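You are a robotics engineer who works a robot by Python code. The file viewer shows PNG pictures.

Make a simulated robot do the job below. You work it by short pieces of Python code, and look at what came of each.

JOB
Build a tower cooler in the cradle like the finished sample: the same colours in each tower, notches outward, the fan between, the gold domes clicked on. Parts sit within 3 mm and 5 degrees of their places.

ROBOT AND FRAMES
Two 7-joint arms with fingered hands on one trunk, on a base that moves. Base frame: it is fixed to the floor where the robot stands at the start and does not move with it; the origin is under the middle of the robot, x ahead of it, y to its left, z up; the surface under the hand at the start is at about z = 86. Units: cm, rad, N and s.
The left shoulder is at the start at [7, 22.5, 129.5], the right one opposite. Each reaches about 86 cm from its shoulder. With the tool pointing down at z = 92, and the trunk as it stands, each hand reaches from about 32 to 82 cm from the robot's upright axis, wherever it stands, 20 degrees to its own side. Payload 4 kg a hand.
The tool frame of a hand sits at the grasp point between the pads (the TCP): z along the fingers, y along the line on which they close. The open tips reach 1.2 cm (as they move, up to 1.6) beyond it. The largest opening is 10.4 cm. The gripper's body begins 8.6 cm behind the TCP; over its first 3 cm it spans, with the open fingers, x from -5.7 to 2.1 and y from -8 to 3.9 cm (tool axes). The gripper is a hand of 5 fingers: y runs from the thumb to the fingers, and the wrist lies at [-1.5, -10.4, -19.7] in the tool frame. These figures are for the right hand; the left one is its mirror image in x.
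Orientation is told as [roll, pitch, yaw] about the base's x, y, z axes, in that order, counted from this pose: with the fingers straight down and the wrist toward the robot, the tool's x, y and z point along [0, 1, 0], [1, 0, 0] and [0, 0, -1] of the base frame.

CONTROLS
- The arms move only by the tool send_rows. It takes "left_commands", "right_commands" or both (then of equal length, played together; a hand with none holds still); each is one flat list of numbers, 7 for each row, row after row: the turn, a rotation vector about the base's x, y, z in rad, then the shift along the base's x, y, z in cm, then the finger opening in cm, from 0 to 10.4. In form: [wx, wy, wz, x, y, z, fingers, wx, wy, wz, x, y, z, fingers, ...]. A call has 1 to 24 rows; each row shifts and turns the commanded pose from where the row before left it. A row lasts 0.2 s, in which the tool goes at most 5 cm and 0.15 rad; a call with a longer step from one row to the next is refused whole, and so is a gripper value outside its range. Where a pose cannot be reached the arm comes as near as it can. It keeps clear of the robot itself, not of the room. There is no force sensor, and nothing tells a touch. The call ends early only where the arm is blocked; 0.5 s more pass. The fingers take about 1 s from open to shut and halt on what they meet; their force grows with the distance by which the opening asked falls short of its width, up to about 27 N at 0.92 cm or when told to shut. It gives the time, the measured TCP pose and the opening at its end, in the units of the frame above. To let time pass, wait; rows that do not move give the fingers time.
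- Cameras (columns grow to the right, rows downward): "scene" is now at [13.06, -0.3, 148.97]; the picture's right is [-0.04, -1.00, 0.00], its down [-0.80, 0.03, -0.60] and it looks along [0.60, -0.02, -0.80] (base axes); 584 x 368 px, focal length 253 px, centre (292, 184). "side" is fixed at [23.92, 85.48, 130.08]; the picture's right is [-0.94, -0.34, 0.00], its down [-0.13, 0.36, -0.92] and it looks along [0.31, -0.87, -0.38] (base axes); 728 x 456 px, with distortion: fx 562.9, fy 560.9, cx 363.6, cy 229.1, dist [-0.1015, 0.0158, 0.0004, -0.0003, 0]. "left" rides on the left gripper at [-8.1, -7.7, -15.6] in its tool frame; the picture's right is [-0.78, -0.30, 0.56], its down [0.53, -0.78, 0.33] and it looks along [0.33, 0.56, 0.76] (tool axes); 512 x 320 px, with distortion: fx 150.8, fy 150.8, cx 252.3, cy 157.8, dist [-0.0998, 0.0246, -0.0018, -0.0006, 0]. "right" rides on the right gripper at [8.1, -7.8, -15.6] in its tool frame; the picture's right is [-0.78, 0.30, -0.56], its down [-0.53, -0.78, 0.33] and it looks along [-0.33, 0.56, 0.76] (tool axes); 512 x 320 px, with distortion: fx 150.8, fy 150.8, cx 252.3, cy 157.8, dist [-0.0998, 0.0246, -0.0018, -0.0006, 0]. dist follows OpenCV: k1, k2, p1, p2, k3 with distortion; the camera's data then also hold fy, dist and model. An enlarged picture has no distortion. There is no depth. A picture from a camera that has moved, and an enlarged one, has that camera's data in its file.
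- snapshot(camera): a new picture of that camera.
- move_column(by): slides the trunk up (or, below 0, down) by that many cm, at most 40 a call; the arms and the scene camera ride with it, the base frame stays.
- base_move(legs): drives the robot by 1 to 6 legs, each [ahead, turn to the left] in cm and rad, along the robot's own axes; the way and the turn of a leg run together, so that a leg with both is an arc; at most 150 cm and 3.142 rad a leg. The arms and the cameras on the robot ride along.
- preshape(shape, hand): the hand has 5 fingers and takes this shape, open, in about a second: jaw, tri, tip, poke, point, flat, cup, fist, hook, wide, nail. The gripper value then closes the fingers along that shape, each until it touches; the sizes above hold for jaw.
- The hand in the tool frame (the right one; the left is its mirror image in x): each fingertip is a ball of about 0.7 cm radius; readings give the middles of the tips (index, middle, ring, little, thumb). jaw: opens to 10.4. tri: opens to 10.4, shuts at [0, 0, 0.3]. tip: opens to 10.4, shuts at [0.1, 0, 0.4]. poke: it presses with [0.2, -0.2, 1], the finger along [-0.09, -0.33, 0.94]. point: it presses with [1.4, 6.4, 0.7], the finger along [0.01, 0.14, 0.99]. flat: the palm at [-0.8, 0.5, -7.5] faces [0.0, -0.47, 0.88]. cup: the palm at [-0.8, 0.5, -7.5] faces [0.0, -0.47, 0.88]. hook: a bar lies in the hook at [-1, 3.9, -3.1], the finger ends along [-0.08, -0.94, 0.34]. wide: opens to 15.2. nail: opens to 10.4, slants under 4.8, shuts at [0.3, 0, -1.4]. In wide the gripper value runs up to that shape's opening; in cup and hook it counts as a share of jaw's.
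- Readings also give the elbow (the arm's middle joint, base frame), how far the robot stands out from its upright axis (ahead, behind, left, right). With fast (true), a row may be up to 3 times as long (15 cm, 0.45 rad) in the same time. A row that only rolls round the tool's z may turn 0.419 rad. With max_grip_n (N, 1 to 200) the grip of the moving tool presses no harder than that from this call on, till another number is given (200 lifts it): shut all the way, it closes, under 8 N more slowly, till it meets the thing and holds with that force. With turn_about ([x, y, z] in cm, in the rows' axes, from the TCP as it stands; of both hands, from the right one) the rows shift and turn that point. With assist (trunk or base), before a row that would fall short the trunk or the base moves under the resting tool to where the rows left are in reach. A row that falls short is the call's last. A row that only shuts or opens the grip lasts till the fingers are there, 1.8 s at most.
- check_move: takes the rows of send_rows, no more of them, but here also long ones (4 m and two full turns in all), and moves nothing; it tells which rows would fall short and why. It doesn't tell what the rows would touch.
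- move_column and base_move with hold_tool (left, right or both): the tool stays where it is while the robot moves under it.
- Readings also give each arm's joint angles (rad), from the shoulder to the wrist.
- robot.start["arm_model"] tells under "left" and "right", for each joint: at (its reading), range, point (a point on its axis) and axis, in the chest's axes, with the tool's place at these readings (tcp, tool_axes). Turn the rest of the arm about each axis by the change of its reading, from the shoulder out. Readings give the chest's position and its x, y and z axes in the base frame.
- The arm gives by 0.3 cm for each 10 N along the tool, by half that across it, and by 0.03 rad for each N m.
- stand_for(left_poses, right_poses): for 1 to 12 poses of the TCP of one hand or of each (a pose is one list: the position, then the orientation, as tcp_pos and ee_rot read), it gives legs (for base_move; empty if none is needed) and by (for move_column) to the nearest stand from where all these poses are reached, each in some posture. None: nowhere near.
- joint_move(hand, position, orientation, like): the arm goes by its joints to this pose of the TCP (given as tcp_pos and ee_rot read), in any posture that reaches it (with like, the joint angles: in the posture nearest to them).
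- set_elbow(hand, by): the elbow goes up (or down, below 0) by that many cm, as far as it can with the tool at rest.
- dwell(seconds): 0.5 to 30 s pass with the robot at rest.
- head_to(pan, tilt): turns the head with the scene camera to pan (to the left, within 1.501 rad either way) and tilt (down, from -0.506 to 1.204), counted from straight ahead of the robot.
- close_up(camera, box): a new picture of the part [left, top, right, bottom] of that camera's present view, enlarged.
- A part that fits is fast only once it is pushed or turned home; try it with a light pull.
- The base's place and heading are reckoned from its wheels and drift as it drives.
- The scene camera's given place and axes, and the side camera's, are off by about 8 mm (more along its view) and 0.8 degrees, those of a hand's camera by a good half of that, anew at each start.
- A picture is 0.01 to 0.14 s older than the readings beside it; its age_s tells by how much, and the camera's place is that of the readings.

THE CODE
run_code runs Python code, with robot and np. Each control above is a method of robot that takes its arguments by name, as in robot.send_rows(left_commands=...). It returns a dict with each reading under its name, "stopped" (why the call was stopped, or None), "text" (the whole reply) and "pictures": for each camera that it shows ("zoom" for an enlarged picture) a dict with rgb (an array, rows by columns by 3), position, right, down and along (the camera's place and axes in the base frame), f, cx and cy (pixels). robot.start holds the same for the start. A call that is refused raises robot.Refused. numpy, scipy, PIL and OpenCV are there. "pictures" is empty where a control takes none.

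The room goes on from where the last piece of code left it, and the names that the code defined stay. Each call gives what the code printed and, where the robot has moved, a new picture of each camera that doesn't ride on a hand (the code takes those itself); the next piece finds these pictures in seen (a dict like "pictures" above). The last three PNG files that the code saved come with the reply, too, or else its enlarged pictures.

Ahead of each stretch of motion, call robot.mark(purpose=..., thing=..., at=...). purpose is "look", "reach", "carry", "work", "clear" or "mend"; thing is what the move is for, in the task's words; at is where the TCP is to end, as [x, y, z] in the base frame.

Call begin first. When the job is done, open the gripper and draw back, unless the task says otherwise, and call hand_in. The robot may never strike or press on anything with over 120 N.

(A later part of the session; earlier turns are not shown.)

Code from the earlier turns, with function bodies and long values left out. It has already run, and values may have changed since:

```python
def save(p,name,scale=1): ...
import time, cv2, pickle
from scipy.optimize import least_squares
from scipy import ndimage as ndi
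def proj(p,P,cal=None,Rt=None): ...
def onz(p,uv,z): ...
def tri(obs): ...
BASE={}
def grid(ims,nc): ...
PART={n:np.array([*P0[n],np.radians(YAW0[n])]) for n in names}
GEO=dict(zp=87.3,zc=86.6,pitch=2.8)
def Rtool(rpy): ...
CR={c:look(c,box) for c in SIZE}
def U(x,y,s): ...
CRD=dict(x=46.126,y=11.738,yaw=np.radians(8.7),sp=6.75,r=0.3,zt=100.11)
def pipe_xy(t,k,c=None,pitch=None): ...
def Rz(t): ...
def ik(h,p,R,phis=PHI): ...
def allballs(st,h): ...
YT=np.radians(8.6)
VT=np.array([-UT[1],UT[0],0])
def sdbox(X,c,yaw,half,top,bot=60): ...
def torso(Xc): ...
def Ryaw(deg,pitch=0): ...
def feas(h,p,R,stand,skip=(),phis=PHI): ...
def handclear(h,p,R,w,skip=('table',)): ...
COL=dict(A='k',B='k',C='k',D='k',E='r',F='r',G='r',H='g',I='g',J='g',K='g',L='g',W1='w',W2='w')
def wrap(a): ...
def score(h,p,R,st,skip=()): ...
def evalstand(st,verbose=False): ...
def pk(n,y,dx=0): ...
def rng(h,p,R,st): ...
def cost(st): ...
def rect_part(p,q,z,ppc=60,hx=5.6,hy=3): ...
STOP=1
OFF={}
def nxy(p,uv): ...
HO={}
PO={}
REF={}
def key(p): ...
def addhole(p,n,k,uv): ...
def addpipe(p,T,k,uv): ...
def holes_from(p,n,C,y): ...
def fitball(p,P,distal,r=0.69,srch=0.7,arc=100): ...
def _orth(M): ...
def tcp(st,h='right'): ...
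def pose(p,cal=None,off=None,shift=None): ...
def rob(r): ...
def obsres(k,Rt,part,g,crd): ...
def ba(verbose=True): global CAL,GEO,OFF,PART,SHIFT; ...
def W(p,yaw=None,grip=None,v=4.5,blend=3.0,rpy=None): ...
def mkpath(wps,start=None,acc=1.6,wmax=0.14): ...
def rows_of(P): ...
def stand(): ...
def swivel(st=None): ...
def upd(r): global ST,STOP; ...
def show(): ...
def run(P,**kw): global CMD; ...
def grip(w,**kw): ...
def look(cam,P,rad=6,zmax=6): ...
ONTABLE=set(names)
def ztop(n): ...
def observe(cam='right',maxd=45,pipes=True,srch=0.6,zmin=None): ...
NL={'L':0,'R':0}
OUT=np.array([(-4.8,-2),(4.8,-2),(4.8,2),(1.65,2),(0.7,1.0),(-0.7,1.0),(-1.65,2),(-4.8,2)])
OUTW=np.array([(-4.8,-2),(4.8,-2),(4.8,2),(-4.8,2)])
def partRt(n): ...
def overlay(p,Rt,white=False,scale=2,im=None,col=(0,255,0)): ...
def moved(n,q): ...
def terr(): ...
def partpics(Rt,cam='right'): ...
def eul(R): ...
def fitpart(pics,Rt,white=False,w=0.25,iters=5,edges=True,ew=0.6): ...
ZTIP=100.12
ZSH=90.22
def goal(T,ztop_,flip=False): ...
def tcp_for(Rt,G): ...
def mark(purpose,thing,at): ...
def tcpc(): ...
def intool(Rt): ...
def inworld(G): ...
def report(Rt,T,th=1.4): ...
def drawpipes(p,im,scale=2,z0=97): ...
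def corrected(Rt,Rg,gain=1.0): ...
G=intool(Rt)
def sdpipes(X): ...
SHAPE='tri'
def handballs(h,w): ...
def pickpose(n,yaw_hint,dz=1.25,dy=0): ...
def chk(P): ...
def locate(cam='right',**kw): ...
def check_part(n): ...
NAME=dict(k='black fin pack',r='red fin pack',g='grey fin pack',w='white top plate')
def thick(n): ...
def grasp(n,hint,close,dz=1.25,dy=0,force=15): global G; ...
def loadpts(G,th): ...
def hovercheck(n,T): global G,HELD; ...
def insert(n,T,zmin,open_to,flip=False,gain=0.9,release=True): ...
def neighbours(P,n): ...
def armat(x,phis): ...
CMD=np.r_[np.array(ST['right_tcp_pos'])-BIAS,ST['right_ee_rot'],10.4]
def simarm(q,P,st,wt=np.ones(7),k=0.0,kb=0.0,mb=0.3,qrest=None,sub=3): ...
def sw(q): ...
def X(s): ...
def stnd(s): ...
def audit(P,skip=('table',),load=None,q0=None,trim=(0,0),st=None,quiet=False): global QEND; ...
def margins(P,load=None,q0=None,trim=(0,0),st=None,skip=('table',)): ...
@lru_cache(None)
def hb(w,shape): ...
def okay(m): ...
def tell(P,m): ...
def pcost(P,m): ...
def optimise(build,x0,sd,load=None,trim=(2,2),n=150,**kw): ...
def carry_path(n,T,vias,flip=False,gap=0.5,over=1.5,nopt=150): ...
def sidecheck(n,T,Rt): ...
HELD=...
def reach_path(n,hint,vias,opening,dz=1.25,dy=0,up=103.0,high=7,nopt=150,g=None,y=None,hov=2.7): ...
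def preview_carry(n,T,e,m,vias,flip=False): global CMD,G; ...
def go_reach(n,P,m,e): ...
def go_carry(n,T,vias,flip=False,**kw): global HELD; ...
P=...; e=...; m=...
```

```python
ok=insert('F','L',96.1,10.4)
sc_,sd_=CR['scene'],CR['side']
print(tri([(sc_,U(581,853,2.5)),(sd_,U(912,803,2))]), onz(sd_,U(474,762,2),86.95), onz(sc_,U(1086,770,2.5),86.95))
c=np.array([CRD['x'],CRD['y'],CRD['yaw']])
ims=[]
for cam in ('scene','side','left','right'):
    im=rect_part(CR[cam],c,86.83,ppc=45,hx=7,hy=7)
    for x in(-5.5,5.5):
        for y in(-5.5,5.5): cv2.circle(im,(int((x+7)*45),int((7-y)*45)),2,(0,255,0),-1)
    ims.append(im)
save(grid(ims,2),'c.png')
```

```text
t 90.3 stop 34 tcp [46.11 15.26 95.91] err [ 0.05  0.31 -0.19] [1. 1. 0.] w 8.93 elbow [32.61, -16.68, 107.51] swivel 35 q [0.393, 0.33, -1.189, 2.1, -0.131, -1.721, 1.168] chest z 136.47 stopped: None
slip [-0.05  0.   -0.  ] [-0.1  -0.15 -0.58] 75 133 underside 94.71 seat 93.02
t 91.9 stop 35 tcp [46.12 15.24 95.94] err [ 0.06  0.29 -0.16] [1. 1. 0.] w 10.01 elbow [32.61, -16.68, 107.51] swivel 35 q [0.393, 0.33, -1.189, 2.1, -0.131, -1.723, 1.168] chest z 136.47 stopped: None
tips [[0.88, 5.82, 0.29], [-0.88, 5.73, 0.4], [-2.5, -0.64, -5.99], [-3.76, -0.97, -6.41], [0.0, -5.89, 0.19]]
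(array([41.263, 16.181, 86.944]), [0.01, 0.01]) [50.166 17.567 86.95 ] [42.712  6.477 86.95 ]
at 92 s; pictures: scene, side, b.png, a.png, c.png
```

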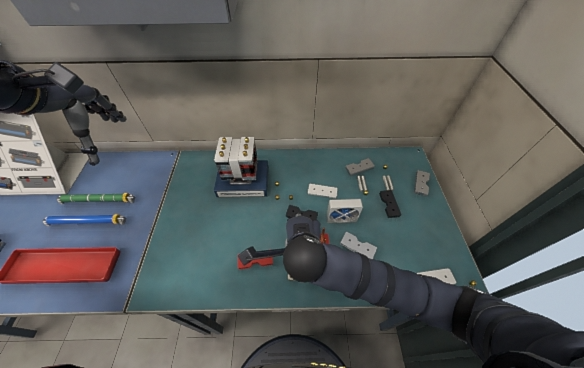

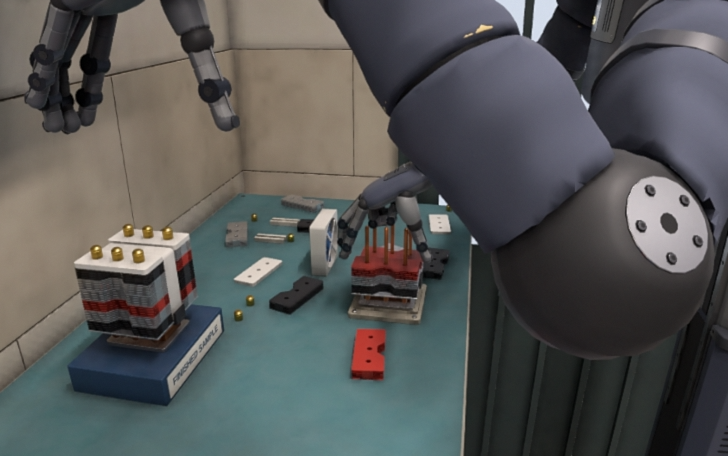

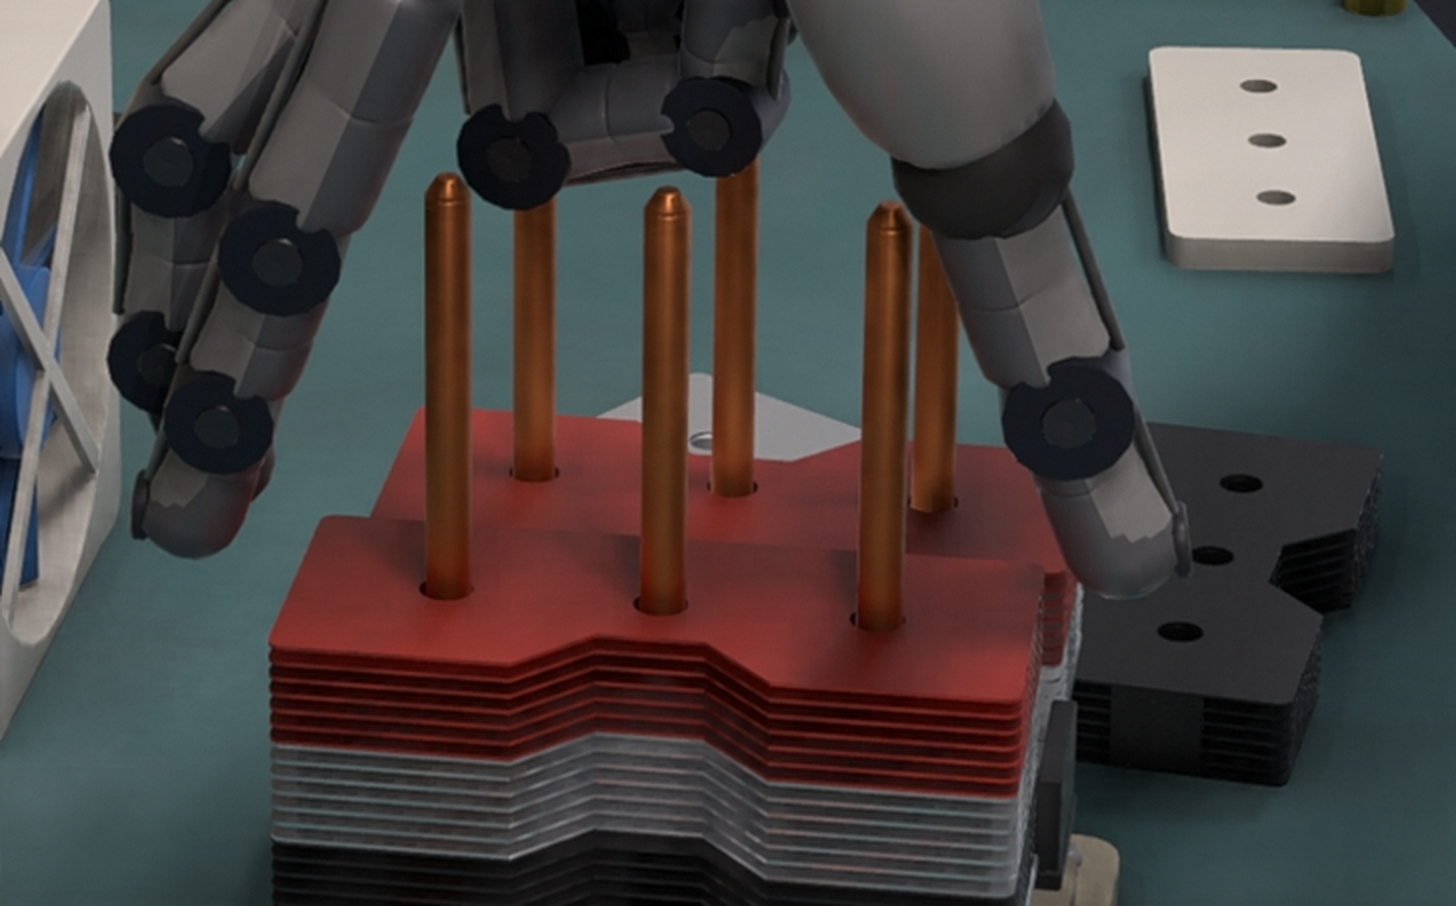

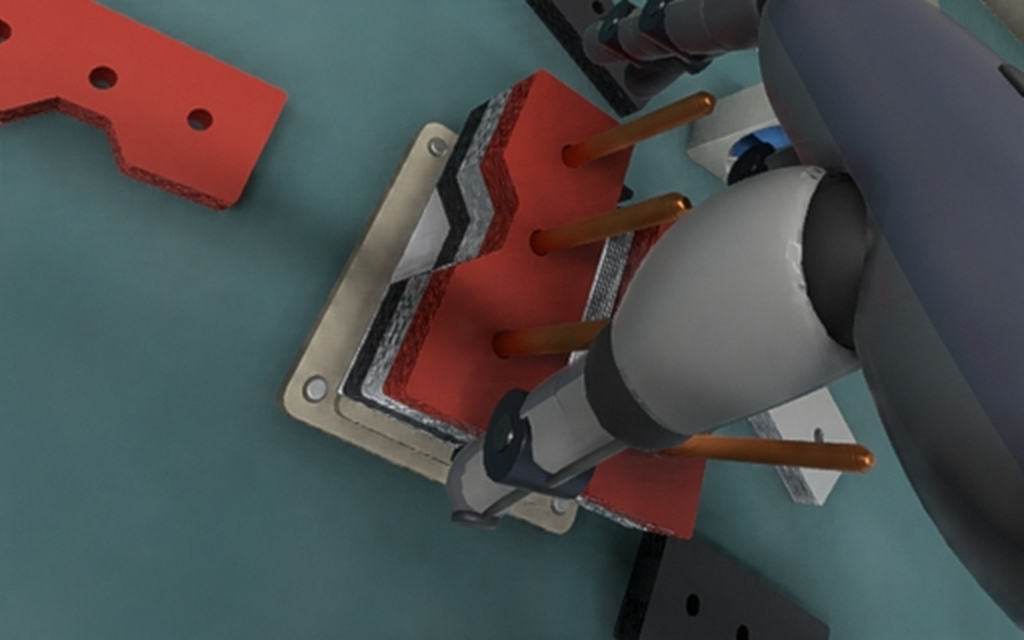

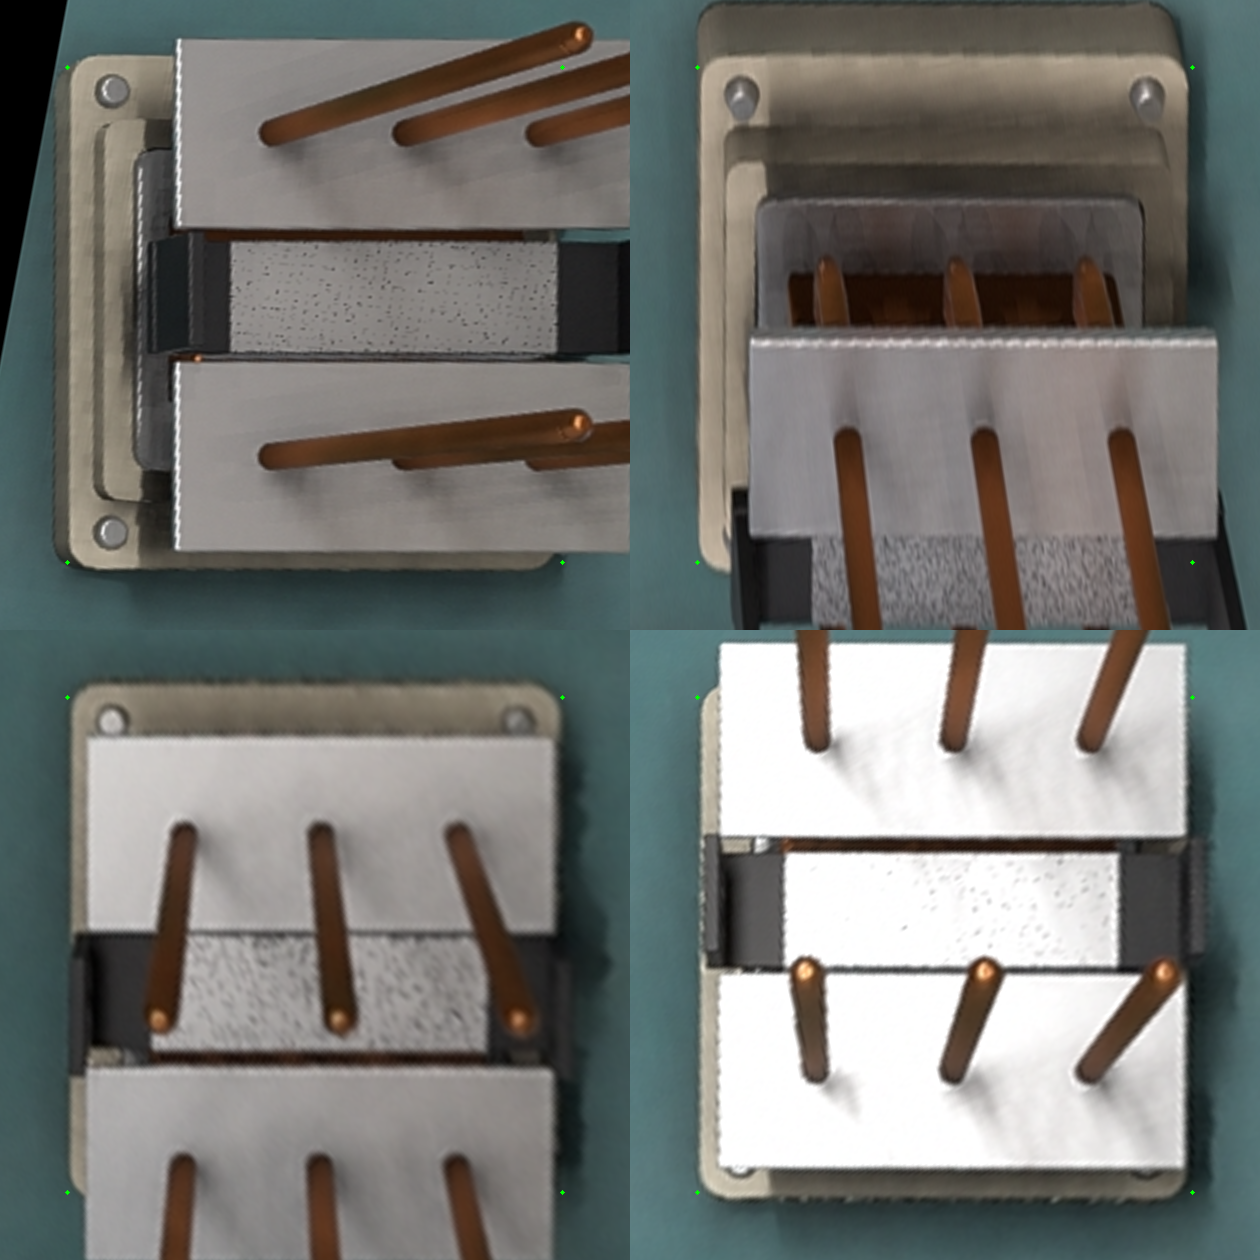

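```python
PLATE=np.r_[np.array([CRD['x'],CRD['y']])+0.06*VT[:2],np.radians(8.64),86.83]
def edge_model():
    P=[];N=[];K=[]
    def add(O,R,t,m,kind,step=0.2):
        for a,b in zip(O,np.roll(O,-1,0)):
            L=np.linalg.norm(b-a); d=(b-a)/L; mm=m if L>2 else 0.2
            for s in np.arange(mm,L-mm,step): P.append(t+R@[*(a+d*s),0]); N.append(R@[d[1],-d[0],0]); K.append(kind)
    add(np.array([(-5.4,-5.7),(5.4,-5.7),(5.4,5.7),(-5.4,5.7)]),Rz(PLATE[2]),np.array([*PLATE[:2],PLATE[3]]),0.8,0)
    for T in 'LR':
        if NL[T]>0: add(OUT if NL[T]<6.2 else OUTW,*goal(T,ZSH+1.4*NL[T]),0.55,1)
    return np.array(P),np.array(N),np.array(K)
def occluded(P,c,extra=None):
    t=np.linspace(0.02,0.9,60)[None,:,None]; X=P[:,None]+(c-P)[:,None]*t
    occ=(np.minimum(*[sdbox(X,pipe_xy(T,0),YT,(4.8,2),ZSH+1.4*NL[T],90) for T in 'LR'])<-0.03).any(1)|(sdpipes(X)+99*(X[...,2]<90)<0.1).any(1)
    R,tt=tcpc(); B=hb(round(float(CMD[6]),1),SHAPE); Bw=tt+B[:,:3]@R.T; keep=B[:,0]<3; Bw=Bw[keep]; r=B[keep,3]
    d=c-P; L=np.linalg.norm(d,axis=1); d=d/L[:,None]; v=Bw[None]-P[:,None]; s=(v*d[:,None]).sum(2)
    occ|=((np.linalg.norm(v-s[...,None]*d[:,None],axis=2)<r+0.25)&(s>0)).any(1)
    if extra is not None:
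        Xl=(X-extra[1])@extra[0]; occ|=((np.abs(Xl[...,0])<5.1)&(np.abs(Xl[...,1])<2.3)&(Xl[...,2]<0.3)&(Xl[...,2]>-1.7)).any(1)
    return occ
def edge_obs(pics,P,N,w):
    out=[]; s=np.linspace(-w,w,41)
    for p in pics:
        L=p['rgb'].astype(np.float32); uv=proj(p,P[:,None]+N[:,None]*s[None,:,None]); ins=(uv.min((1,2))>1)&(uv[...,0].max(1)<L.shape[1]-2)&(uv[...,1].max(1)<L.shape[0]-2)
        I=np.stack([ndi.map_coordinates(L[...,j],[uv[...,1],uv[...,0]],order=1) for j in range(3)],-1); I=I/(I.mean((1,2),keepdims=True)+25)
        m=np.linalg.norm(ndi.gaussian_filter1d(I,max(1.2,0.02/(s[1]-s[0])),axis=1,order=1,mode='nearest'),axis=2)/1.7/(s[1]-s[0])*np.exp(-0.3*(s/w)**2)
        j=m[:,1:-1].argmax(1)+1; i=np.arange(len(j)); ok=ins&(m[i,j]>0.8)&(j>1)&(j<39)
        out.append((i[ok],nxy(p,uv[i,j])[ok]))
    return np.concatenate([o[0] for o in out]),np.concatenate([o[1] for o in out])
def locate(cam='right',held=None,edges=None,**kw):
    k=(STOP,cam); HO.pop(k,None); PO.pop(k,None); OFF.pop(k,None)
    observe(cam,**kw); key(BASE[cam]); R,t=pose(BASE[cam])
    if edges is None: edges=np.linalg.norm(t[:2]-PLATE[:2])<22
    E=None; sig=np.array([.002]*3+[.1]*3+[.03,.03,.002]); x=np.zeros(9)
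    def f(x):
        Rt=pose(REF[k],None,{k:x[:6]}); r=[rob(obsres(k,Rt,PART,GEO,dict(x=CRD['x']+x[6],y=CRD['y']+x[7],yaw=CRD['yaw']+x[8]))),x/sig]
        if E is not None:
            P,N,K,xy,sg=E; d=np.c_[xy,np.ones(len(xy))]@Rt[0].T; n=np.cross(d,np.cross([0,0,1.],N)); n/=np.linalg.norm(n,axis=1)[:,None]
            r.append(rob(((P+K[:,None]*np.r_[x[6:8],0]-Rt[1])*n).sum(1)/sg)*np.where(K==0,0.45,0.2))
        return np.concatenate(r)
    s=least_squares(f,x,x_scale=sig); x=s.x; OFF[k]=x[:6]
    if edges:
        P,N,K=edge_model(); vis=~occluded(P,t,held); P,N,K=P[vis],N[vis],K[vis]
        pics=[p for p in [look(cam,[*PLATE[:2],87],rad=7)]+[look(cam,[*pipe_xy(T,0),ZSH+1.4*NL[T]],rad=5) for T in 'LR'] if p is not None]
        for w in (0.25,0.14,0.09):
            i,xy=edge_obs(pics,P,N,w); E=(P[i],N[i],K[i],xy,0.01+w*0.1); s=least_squares(f,x,x_scale=sig); x=s.x; OFF[k]=x[:6]
        r=np.abs(s.fun[-len(i):]/np.where(K[i]==0,0.45,0.2)); print('edges fitting: plate',int(((r<1.2)&(K[i]==0)).sum()),'of',int((K[i]==0).sum()),'stacks',int(((r<1.2)&(K[i]==1)).sum()),'of',int((K[i]==1).sum()))
    CRD['x']+=x[6]; CRD['y']+=x[7]; CRD['yaw']+=x[8]
    R,t=tcpc(); print('offset',(x*[1e3,1e3,1e3,1,1,1,1,1,1e3]).round(2),'true-cmd',(t-CMD[:3]).round(2),'sd',np.sqrt(np.diag(np.linalg.inv(s.jac.T@s.jac)))[3:6].round(3))
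c0=dict(CRD)
locate(edges=False); CRD.update(c0); locate(edges=True); CRD.update(c0)
keep=set(ONTABLE); ONTABLE=set(); locate(edges=True,pipes=False); CRD.update(c0); ONTABLE=keep
print(CRD)
def hovercheck(n,T):
    global G,HELD
    time.sleep(1.0); locate(held=inworld(G))
    Rt,info=fitpart(partpics(inworld(G)),inworld(G),white=n[0]=='W',w=0.3,iters=6); G2=intool(Rt)
    print('in hand moved',(G2[1]-G[1]).round(2),eul(G2[0]@G[0].T),info); G=G2; HELD=Rt; report(Rt,T,thick(n))
    p=look('right',Rt[1]-[0,0,2],rad=8); save(drawpipes(p,overlay(p,Rt,n[0]=='W')),'a.png')
    p=look('side',Rt[1]-[0,0,1],rad=7); save(drawpipes(p,overlay(p,Rt,n[0]=='W')),'b.png')
    return info['holes']+info['edge']>110
P,m,e=reach_path('B',81,[([56,15.5,102],0.6)],10.4)
preview_carry('B','R',e,m,[([60,15,98],0.2),([54,11,103],0.7)])
```

```text
right [('B', 2, [-0.21, -0.04]), ('C', 3, [0.0, -0.04]), ('E', 3, [-0.04, -0.12]), ('L', 0), ('R', 11)]
offset [ 1.1  -1.4  -0.56 -0.03  0.1   0.1   0.02  0.01  0.24] true-cmd [ 0.03  0.39 -0.06] sd [0.008 0.015 0.015]
right [('C', 3, [0.0, -0.04]), ('E', 3, [-0.04, -0.12]), ('L', 0), ('R', 11)]
edges fitting: plate 103 of 115 stacks 140 of 174
offset [ 1.11 -2.04 -0.48 -0.03  0.1   0.1   0.02 -0.01  0.33] true-cmd [ 0.03  0.39 -0.06] sd [0.014 0.008 0.012]
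right []
edges fitting: plate 113 of 114 stacks 108 of 172
offset [-0.08 -1.18 -0.86  0.03  0.09  0.04  0.02  0.01  0.  ] true-cmd [ 0.08  0.38 -0.12] sd [0.018 0.017 0.039]
{'x': np.float64(46.509870459630136), 'y': np.float64(11.972856037407363), 'yaw': np.float64(0.15472807274363606), 'sp': 6.8, 'r': 0.3, 'zt': 100.11}
OK rows 15 hand {'fan': 1.0, 'pipes': 1.5} arm {} joint 6 0.11 swivel end 62
vias [61.07, 14.26, 98.52, 0.34]
nearest loose thing (3.41, 'd3')
[[46.1, 15.0, 96.1, 0.2], [46.1, 15.0, 100.1, 0.2], [51.1, 14.7, 101.5, 0.3], [59.1, 14.4, 98.9, 0.6], [60.9, 14.5, 97.2, 0.8], [60.8, 14.8, 95.8, 1.1], [60.7, 15.0, 93.9, 1.4], [60.7, 15.0, 90.0, 1.4]]
OK rows 13 hand {'fan': 2.3, 'pipes': 2.1} arm {} joint 4 0.14 swivel end 46
vias [59.39, 17.87, 91.23, 0.06, 58.11, 11.15, 105.13, 0.65]
at 92 s; pictures: 469_zoom.png, 470_zoom.png, 471_zoom.png
```

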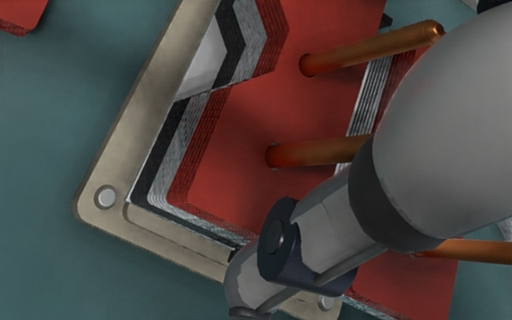

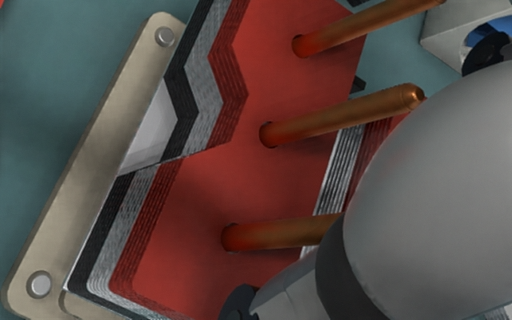

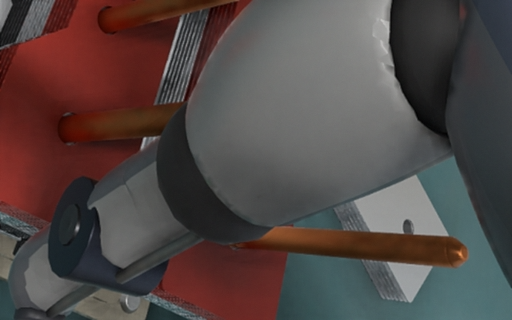

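```python
ok=go_reach('B',P,m,e); print(ok)
p=look('side',[58,10,95],rad=14); save(p,'b.png',2)
```

```text
t 95.4 stop 36 tcp [60.66 15.34 89.98] err [ 0.    0.3  -0.05] [4. 0. 4.] w 10.01 elbow [41.86, -19.68, 115.02] swivel 62 q [0.757, 0.459, -1.143, 1.382, 1.218, -0.873, -0.59] chest z 136.42 stopped: None
right [('B', 3, [-0.08, -0.08]), ('W1', 3, [-0.08, -0.08]), ('L', 0)]
edges fitting: plate 68 of 70 stacks 86 of 180
offset [-0.95  0.13 -0.45  0.11  0.13 -0.05  0.03  0.01  0.  ] true-cmd [ 0.11  0.43 -0.1 ] sd [0.006 0.008 0.013]
B off [ 0.015 -0.003  0.   ] [0.   0.37 0.01] 112 179
True
at 95 s; pictures: scene, side, a.png, b.png
```

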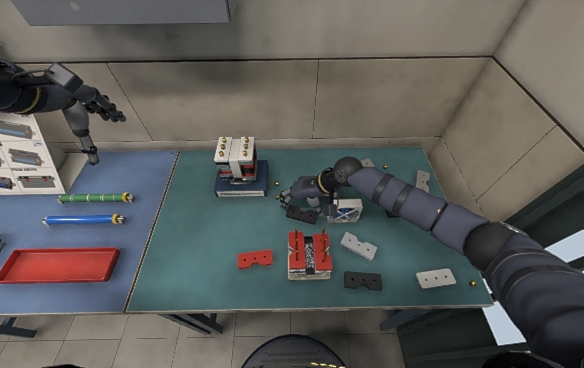

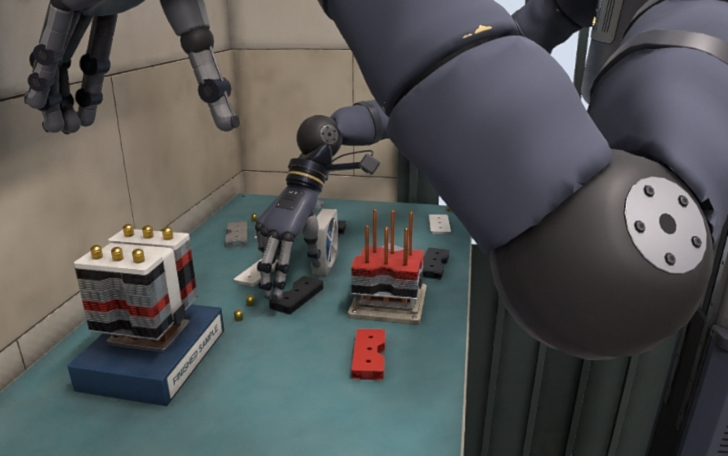

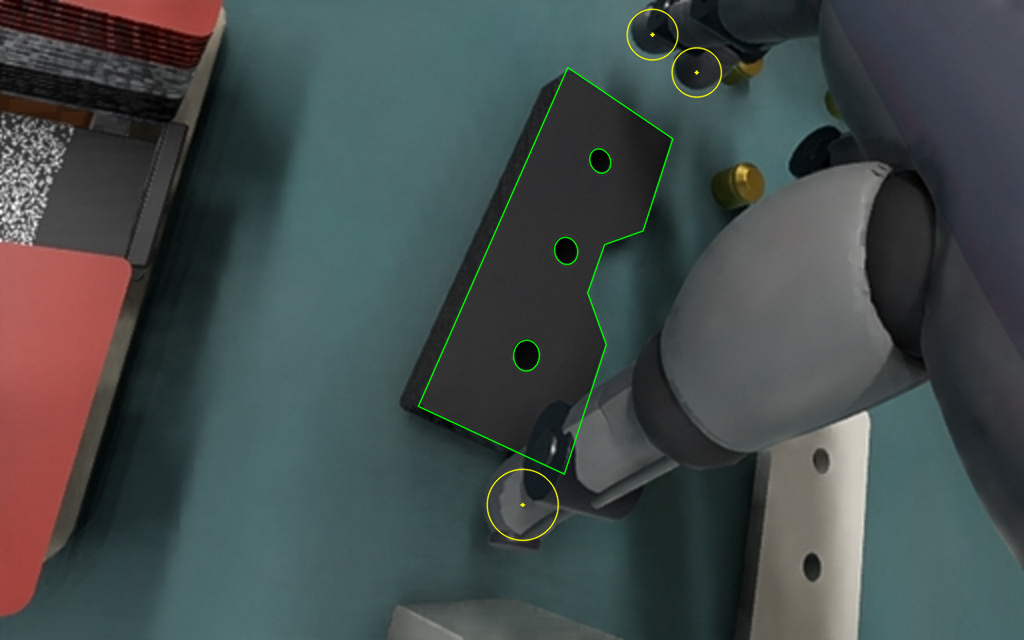

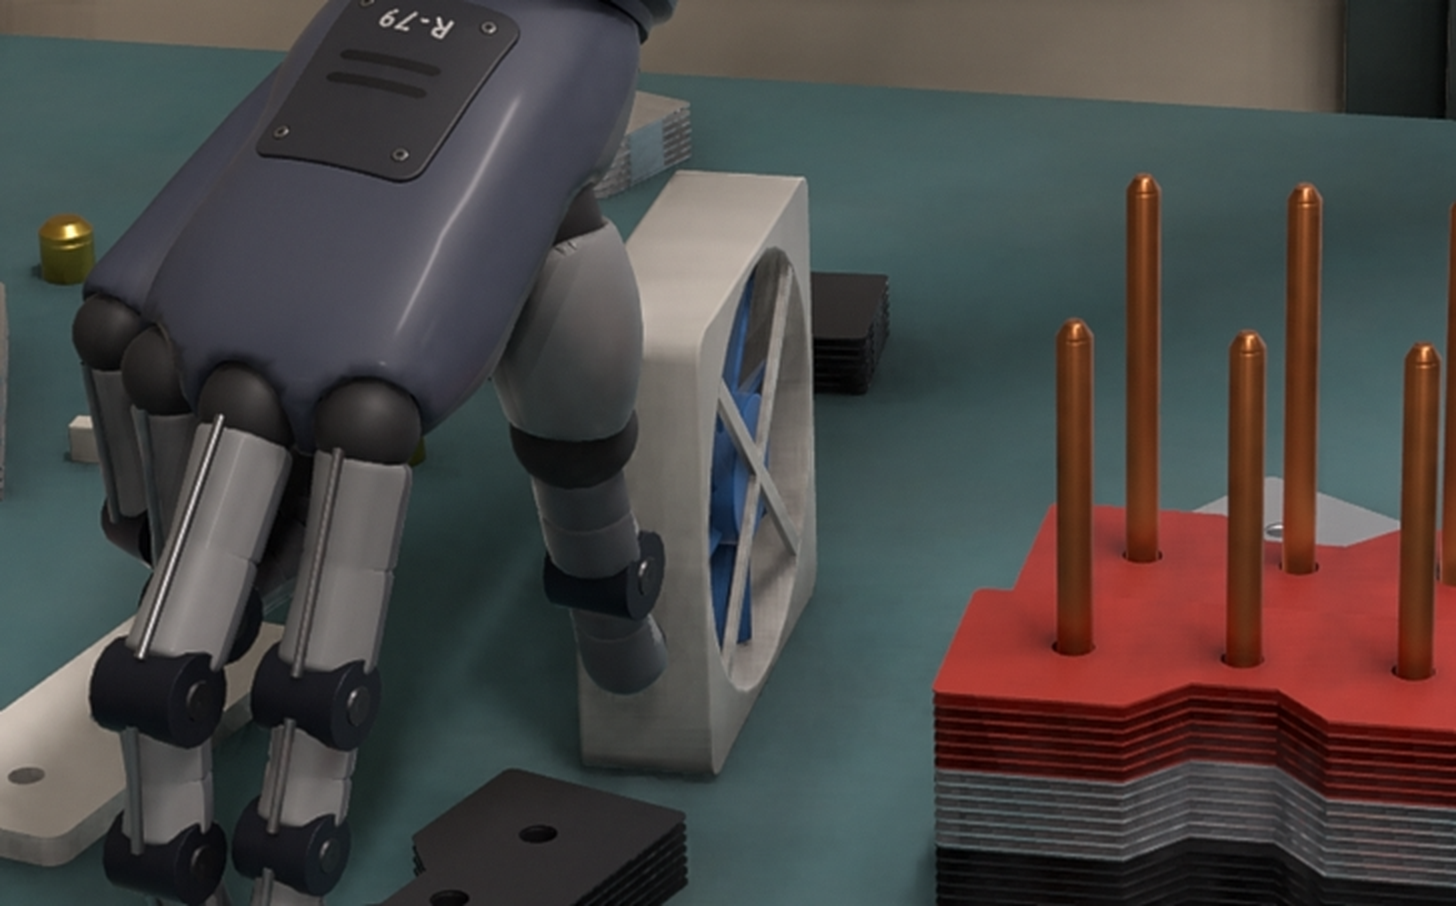

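```python
if grasp('B',81,8.4):
    print(go_carry('B','R',[([60.3,16.5,97],0.06),([56,12,103.5],0.65)]))
```

```text
t 96.4 stop 37 tcp [60.65 15.44 87.34] err [ 0.06  0.44 -0.02] [2. 3. 4.] w 10.01 elbow [41.57, -18.74, 113.96] swivel 62 q [0.73, 0.429, -1.147, 1.307, 1.23, -0.831, -0.653] chest z 136.42 stopped: None
t 97.5 stop 38 tcp [60.66 15.41 87.39] err [0.07 0.41 0.03] [0. 2. 3.] w 9.3 elbow [41.57, -18.74, 113.96] swivel 62 q [0.731, 0.429, -1.147, 1.309, 1.227, -0.833, -0.649] chest z 136.42 stopped: None
tips [[0.89, 5.11, 0.46], [-0.97, 5.19, 0.44], [-2.48, -0.74, -5.99], [-3.64, -0.71, -6.61], [0.03, -5.38, 0.36]]
held [-0.05 -0.04  0.07] [0.2  0.13 0.  ] 112 156 in tool [ 0.05 -0.05 -0.11]
OK rows 14 hand {'fan': 2.4, 'pipes': 1.7} arm {} joint 4 0.14 swivel end 46
vias [58.79, 16.79, 93.43, -0.13, 55.42, 12.52, 103.54, 0.67]
t 100.7 stop 39 tcp [ 47.07   8.66 101.94] err [-0.06  0.44 -0.01] [ 3. -5. -1.] w 9.2 elbow [34.02, -23.43, 110.35] swivel 44 q [0.436, 0.541, -1.059, 2.354, 0.065, -1.78, 1.152] chest z 136.41 stopped: None
right [('C', 3, [-0.08, 0.0]), ('E', 3, [0.0, 0.04]), ('L', 3), ('R', 0)]
edges fitting: plate 146 of 149 stacks 151 of 350
offset [-1.41 -1.28  3.11  0.06  0.02 -0.06 -0.    0.02  0.02] true-cmd [ 0.    0.46 -0.06] sd [0.025 0.016 0.015]
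in hand moved [ 0.05 -0.05 -0.07] [ 0.56 -0.09  0.15] {'holes': 112, 'edge': 146, 'sd': [0.003, 0.002, 0.001, 0.01, 0.009, 0.02], 'bias': [0.003, -0.005]}
hole bottoms - pipe tips [[-0.054, 0.101, 0.535], [-0.054, 0.104, 0.545], [-0.055, 0.107, 0.556]] tilt deg 0.22
side: pipes 0.005 76 holes [0.031 0.038 0.044]
True
at 101 s; pictures: scene, side, a.png, b.png
```

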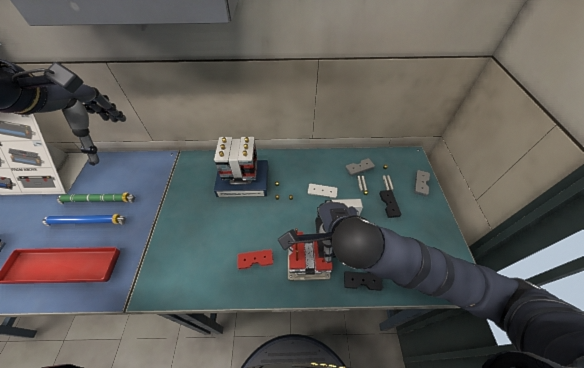

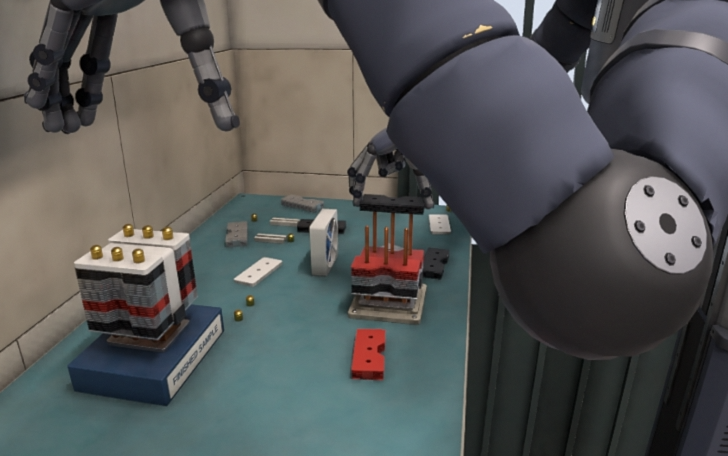

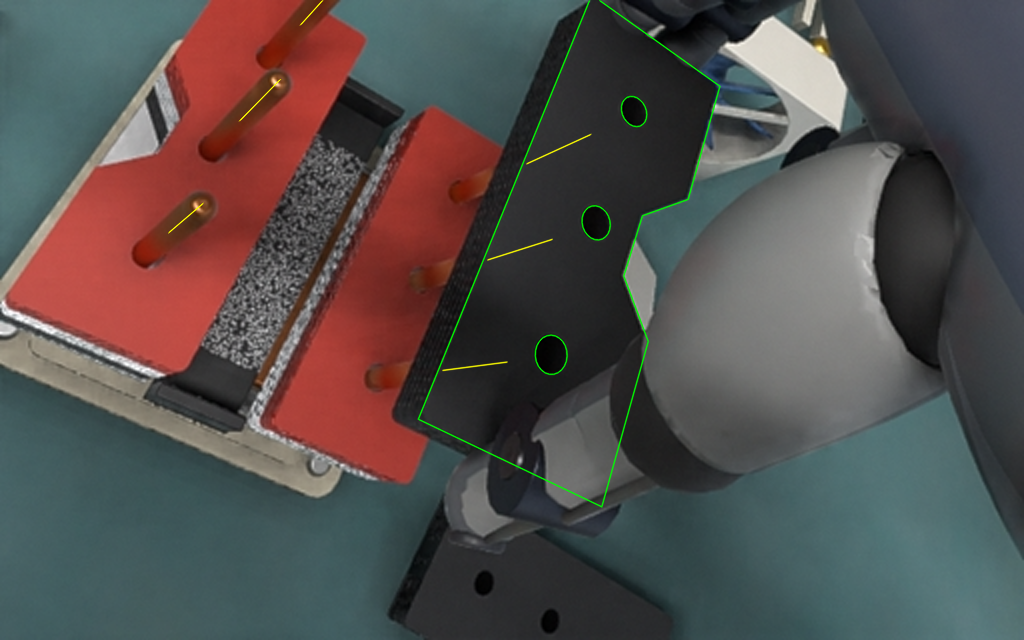

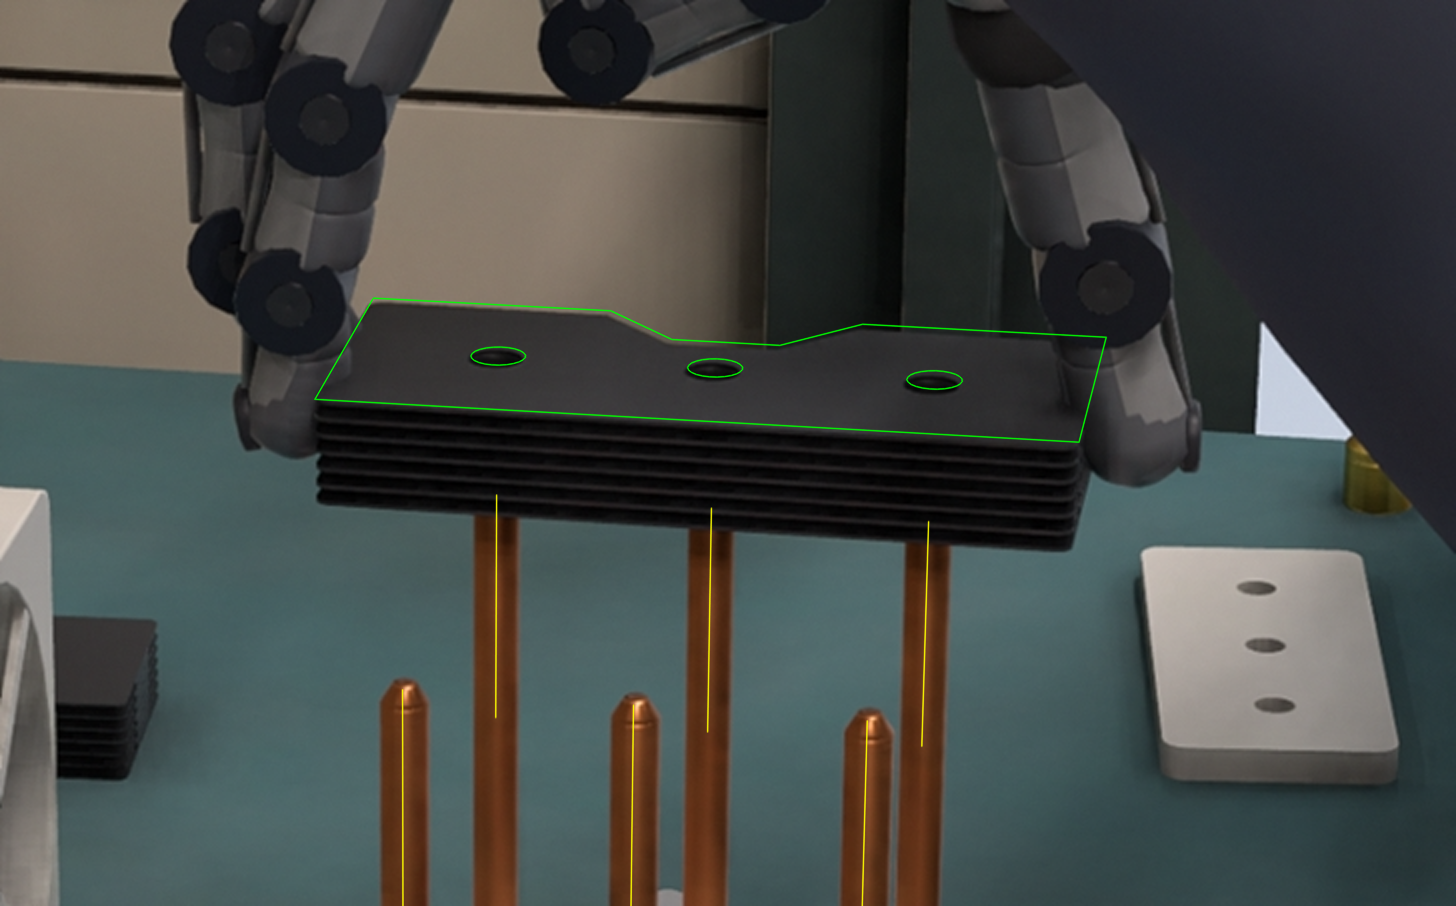

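```python
BIAS=np.array([0.02,0.41,-0.04])
if insert('B','R',96.3,10.4):
    P,m,e=reach_path('C',3,[([45,1,102.5],0.5)],4.6,dz=1.35,dy=0.5)
    CMDk=CMD
    def carry_path(n,T,vias,flip=False,gap=0.5,over=1.5,nopt=150):
        h,rp=tcp_for(goal(T,ZTIP+gap+thick(n),flip),G); h=h-BIAS; a=CMD[3:6].copy()
        def build(x):
            x=x.reshape(-1,4); f=np.maximum.accumulate(np.clip(x[:,3],0,1))
            return mkpath([W(CMD[:3]+[0,0,3.2],v=2.5,blend=1.5)]+[W([p[0],p[1],np.clip(p[2],CMD[2]+4,h[2]+over+1)],rpy=a+(rp-a)*ff,blend=6) for p,ff in zip(x,f)]+[W(h+[0,0,over],rpy=rp,blend=1.0),W(h,v=0.8)])
        P,m=optimise(build,np.ravel([[*p,f] for p,f in vias]),[1.5,2,1.5,.08]*len(vias),loadpts(G,thick(n)),n=nopt); print('end',P[-1].round(2)); return P,okay(m)
    preview_carry('C','R',e,m,[([43,-3,98],0.3),([45,2,103],0.7)])
```

```text
t 103.0 stop 40 tcp [47.12  8.54 96.27] err [-0.03  0.42 -0.03] [-1.  1. -2.] w 9.19 elbow [32.28, -24.6, 110.3] swivel 45 q [0.363, 0.578, -1.121, 2.236, -0.023, -1.6, 1.197] chest z 136.49 stopped: None
slip [-0.02  0.01  0.06] [-0.38 -0.3  -0.18] 73 135 underside 94.99 seat 93.02
t 108.2 stop 41 tcp [47.13  8.54 96.27] err [-0.02  0.42 -0.03] [-1.  1. -1.] w 9.65 elbow [32.28, -24.6, 110.3] swivel 45 q [0.363, 0.578, -1.121, 2.236, -0.023, -1.599, 1.197] chest z 136.49 stopped: None
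tips [[0.85, 5.85, 0.25], [-0.77, 5.93, 0.37], [-2.51, -0.71, -5.52], [-3.61, -0.86, -6.16], [0.01, -5.94, 0.06]]
NOT OK rows 14 hand {'pipes': 1.8} arm {'rwall': -0.6} joint 4 0.12 swivel end 61
vias [60.86, -1.25, 104.81, 0.1]
nearest loose thing (1.89, 'K')
[[47.2, 8.1, 96.3, 0.2], [47.2, 8.1, 99.9, 0.2], [50.6, 5.8, 103.2, 0.2], [57.4, 1.0, 103.7, 0.1], [53.2, -2.1, 99.9, 0.1], [45.9, -3.0, 95.9, 0.1], [43.1, -3.3, 91.2, 0.1], [43.1, -3.3, 87.4, 0.1]]
NOT OK rows 17 hand {'cooler': 1.6, 'pipes': 0.2} arm {'rwall': -0.0} joint 4 0.12 swivel end 70
vias [47.27, -2.36, 93.38, -0.03, 47.92, 6.99, 104.55, 0.47]
end [ 46.96   8.73 102.01   0.     0.     1.73   4.6 ]
at 109 s; pictures: scene, side, b.png, a.png
```

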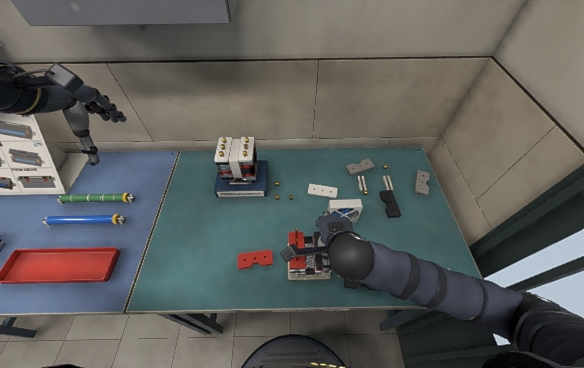

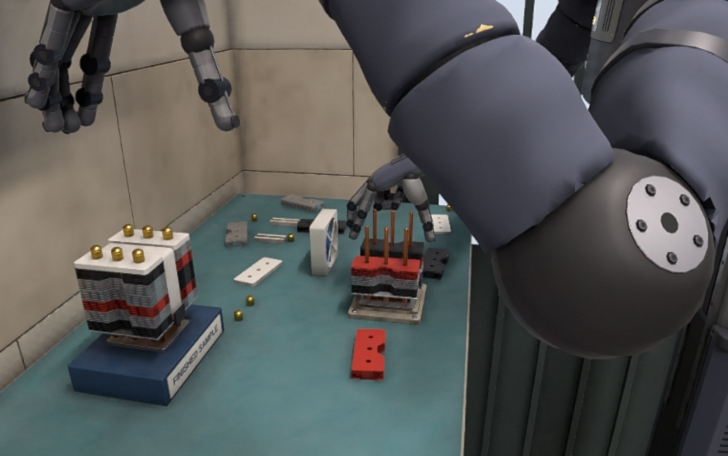

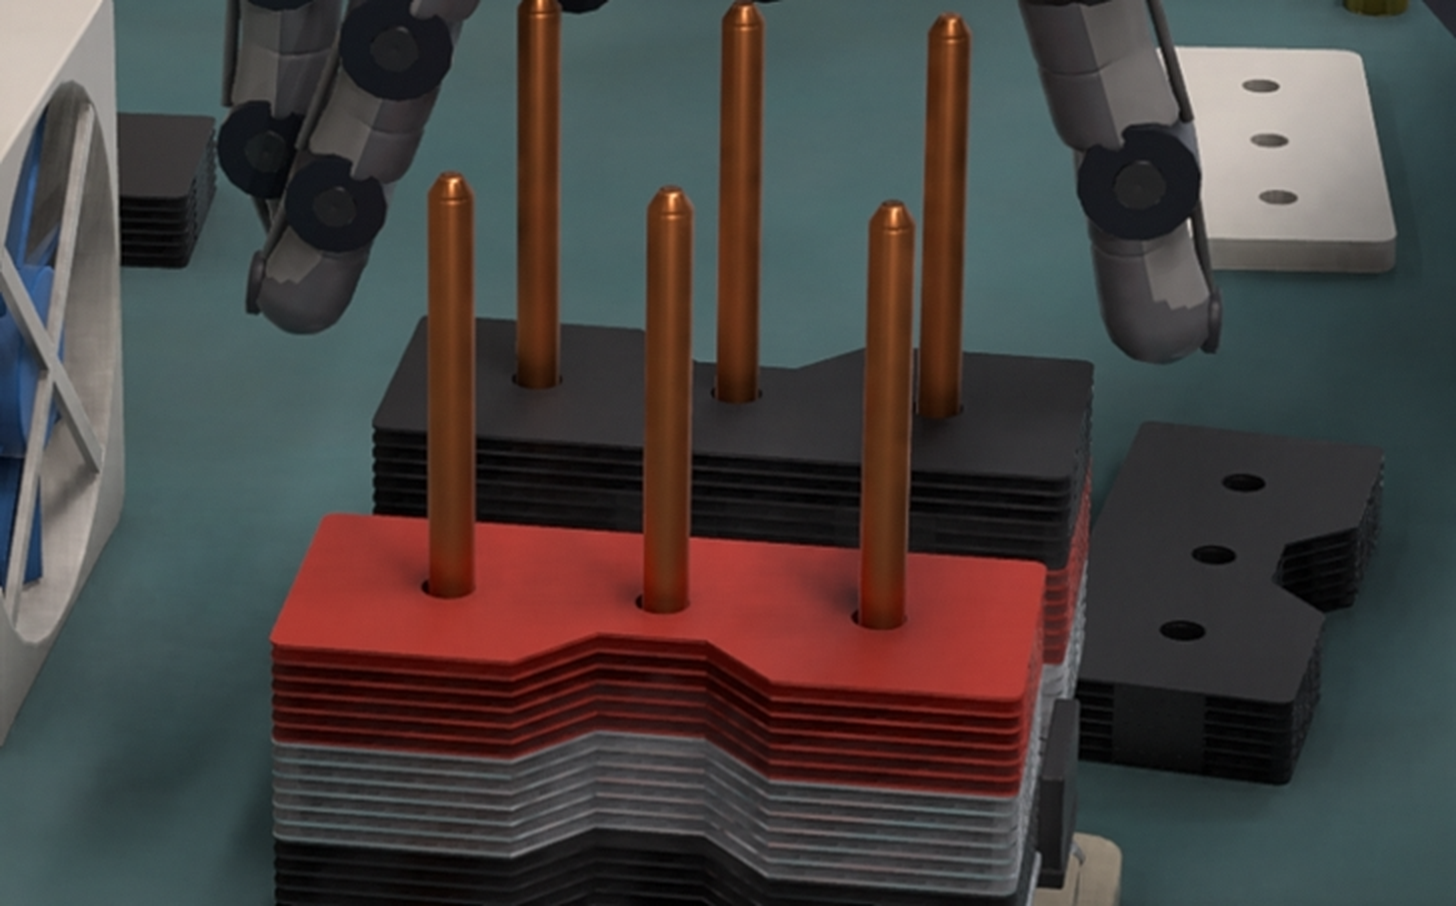

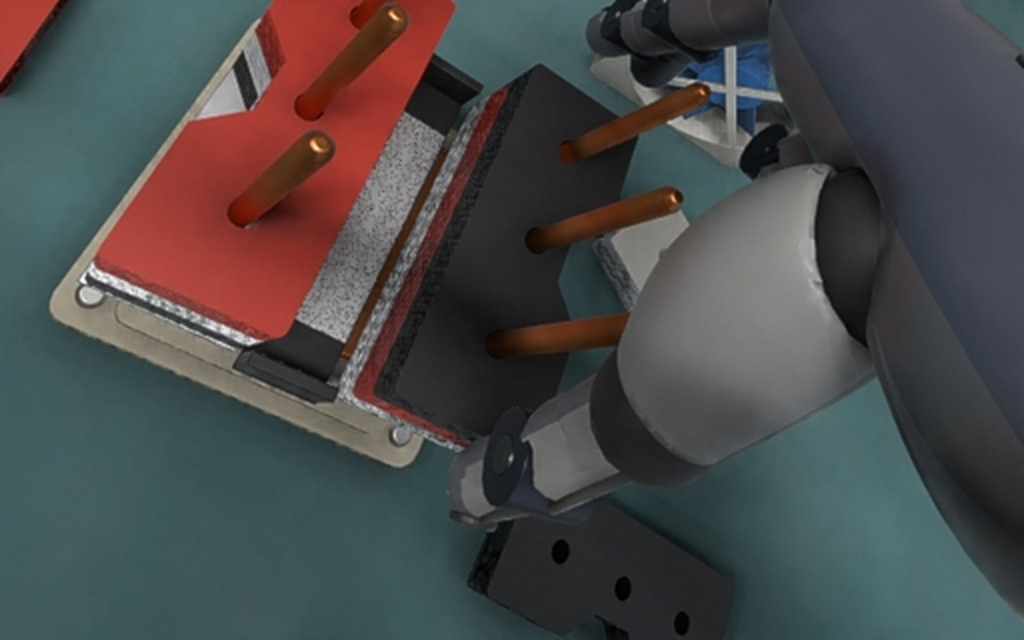

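```python
def q_at(x,phi,st=None):
    st=st or stand(); Rb=Rz(st[2]); tb=np.array([st[0],st[1],129.5+st[3]])
    return ik('right',Rb.T@(np.array(x[:3])-tb),Rb.T@Rtool(x[3:6]),np.radians([phi]))[0][0]
def simple(a,b,ztravel=103):
    a=np.array(a,float); b=np.array(b,float); u=b[:2]-a[:2]; L=np.linalg.norm(u)
    za=ztravel if a[2]>94 else max(97,ztravel-0.25*L); zb=ztravel if b[2]>94 else max(97,ztravel-0.25*L)
    return mkpath([W([*a[:2],za],blend=2 if a[2]>94 else 5),W([*(a[:2]+u/2),ztravel],rpy=(a[3:6]+b[3:6])/2,grip=b[6],blend=6),W([*b[:2],zb],rpy=b[3:6],blend=2 if b[2]>94 else 5),W(b[:3])],start=a)
def PK(n,h,w,dy=0): g,y=pickpose(n,h,1.3,dy); return np.r_[g,0,0,np.radians(y),w]
def PL(T,y,w,z=98): return np.r_[pipe_xy(T,0),z,0,0,np.radians(y),w]
SEQ=[('C',PK('C',3,4.6)),('R',PL('R',98.6,4)),('K',PK('K',-23,4.6)),('L',PL('L',98.6,4)),('E',PK('E',16,4.6)),('R',PL('R',98.6,4)),('I',PK('I',30,4.6)),('L',PL('L',98.6,4)),('J',PK('J',-13,10.4)),('R',PL('R',8.6,10)),('D',PK('D',13,10.4)),('L',PL('L',8.6,10)),('W1',PK('W1',-4,5)),('L',PL('L',98.6,5,100)),('W2',PK('W2',16,5)),('R',PL('R',98.6,5,100))]
for phi in (15,22,30):
    q=q_at(CMD,phi); a=CMD.copy(); print('--- swivel',phi)
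    for n,b in SEQ:
        Pp=simple(a,b); mm=margins(Pp,q0=q); q=mm['q']; a=b
        print(n,{k:round(v,1) for k,v in mm['arm'].items() if v<5},'j',mm['j'],round(mm['jm'],2),'sw',sw(q))
```

```text
--- swivel 15
C {'torso': 4.5} j 4 -0.04 sw 29
R {'rwall': 2.6} j 4 -0.05 sw 50
K {'rwall': 4.0} j 4 0.14 sw 24
L {} j 4 0.16 sw 45
E {'torso': -0.1} j 6 0.31 sw 13
R {'torso': 0.0} j 4 0.3 sw 54
I {'rwall': 4.6} j 4 0.28 sw 40
L {} j 4 0.37 sw 47
J {'rwall': 0.6} j 4 0.44 sw 47
R {'rwall': 3.1} j 4 0.16 sw 31
D {'rwall': 1.7} j 4 0.15 sw 57
L {'rwall': 2.0} j 6 0.15 sw 24
W1 {} j 6 0.15 sw 31
L {} j 4 0.47 sw 48
W2 {'rwall': -8.1} j 4 0.11 sw 132
R {'rwall': -8.1} j 2 -0.13 sw 140
--- swivel 22
C {} j 4 -0.04 sw 37
R {'rwall': 0.6} j 4 -0.05 sw 55
K {'rwall': 2.3} j 4 0.14 sw 31
L {} j 4 0.16 sw 50
E {'torso': 1.7} j 6 0.29 sw 18
R {'rwall': 3.9, 'torso': 1.7} j 4 0.3 sw 59
I {'rwall': 3.2} j 4 0.28 sw 45
L {} j 4 0.37 sw 53
J {'rwall': -1.1} j 4 0.44 sw 55
R {'rwall': 1.0} j 4 0.16 sw 37
D {'rwall': -0.2} j 4 0.15 sw 65
L {'rwall': 0.1} j 6 0.14 sw 31
W1 {} j 6 0.14 sw 39
L {} j 4 0.47 sw 55
W2 {'rwall': -8.1} j 4 0.11 sw 133
R {'rwall': -8.1} j 4 0.15 sw 54
--- swivel 30
C {'rwall': 2.2} j 4 -0.04 sw 47
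R {'rwall': -1.2} j 4 -0.05 sw 61
K {'rwall': 0.6} j 4 0.14 sw 39
L {'rwall': 4.1} j 4 0.16 sw 56
E {'torso': 3.6} j 6 0.27 sw 24
R {'rwall': 2.7, 'torso': 3.7} j 4 0.3 sw 65
I {'rwall': 1.9} j 4 0.28 sw 52
L {'rwall': 4.6} j 4 0.37 sw 59
J {'rwall': -2.5} j 4 0.44 sw 64
R {'rwall': -0.9} j 4 0.16 sw 45
D {'rwall': -1.7} j 4 0.15 sw 73
L {'rwall': -1.5} j 6 0.13 sw 39
W1 {} j 6 0.13 sw 48
L {} j 4 0.47 sw 63
W2 {'rwall': -8.1} j 4 0.11 sw 134
R {'rwall': -8.1} j 4 0.15 sw 63
at 109 s; pictures: none, as the robot has not moved
```

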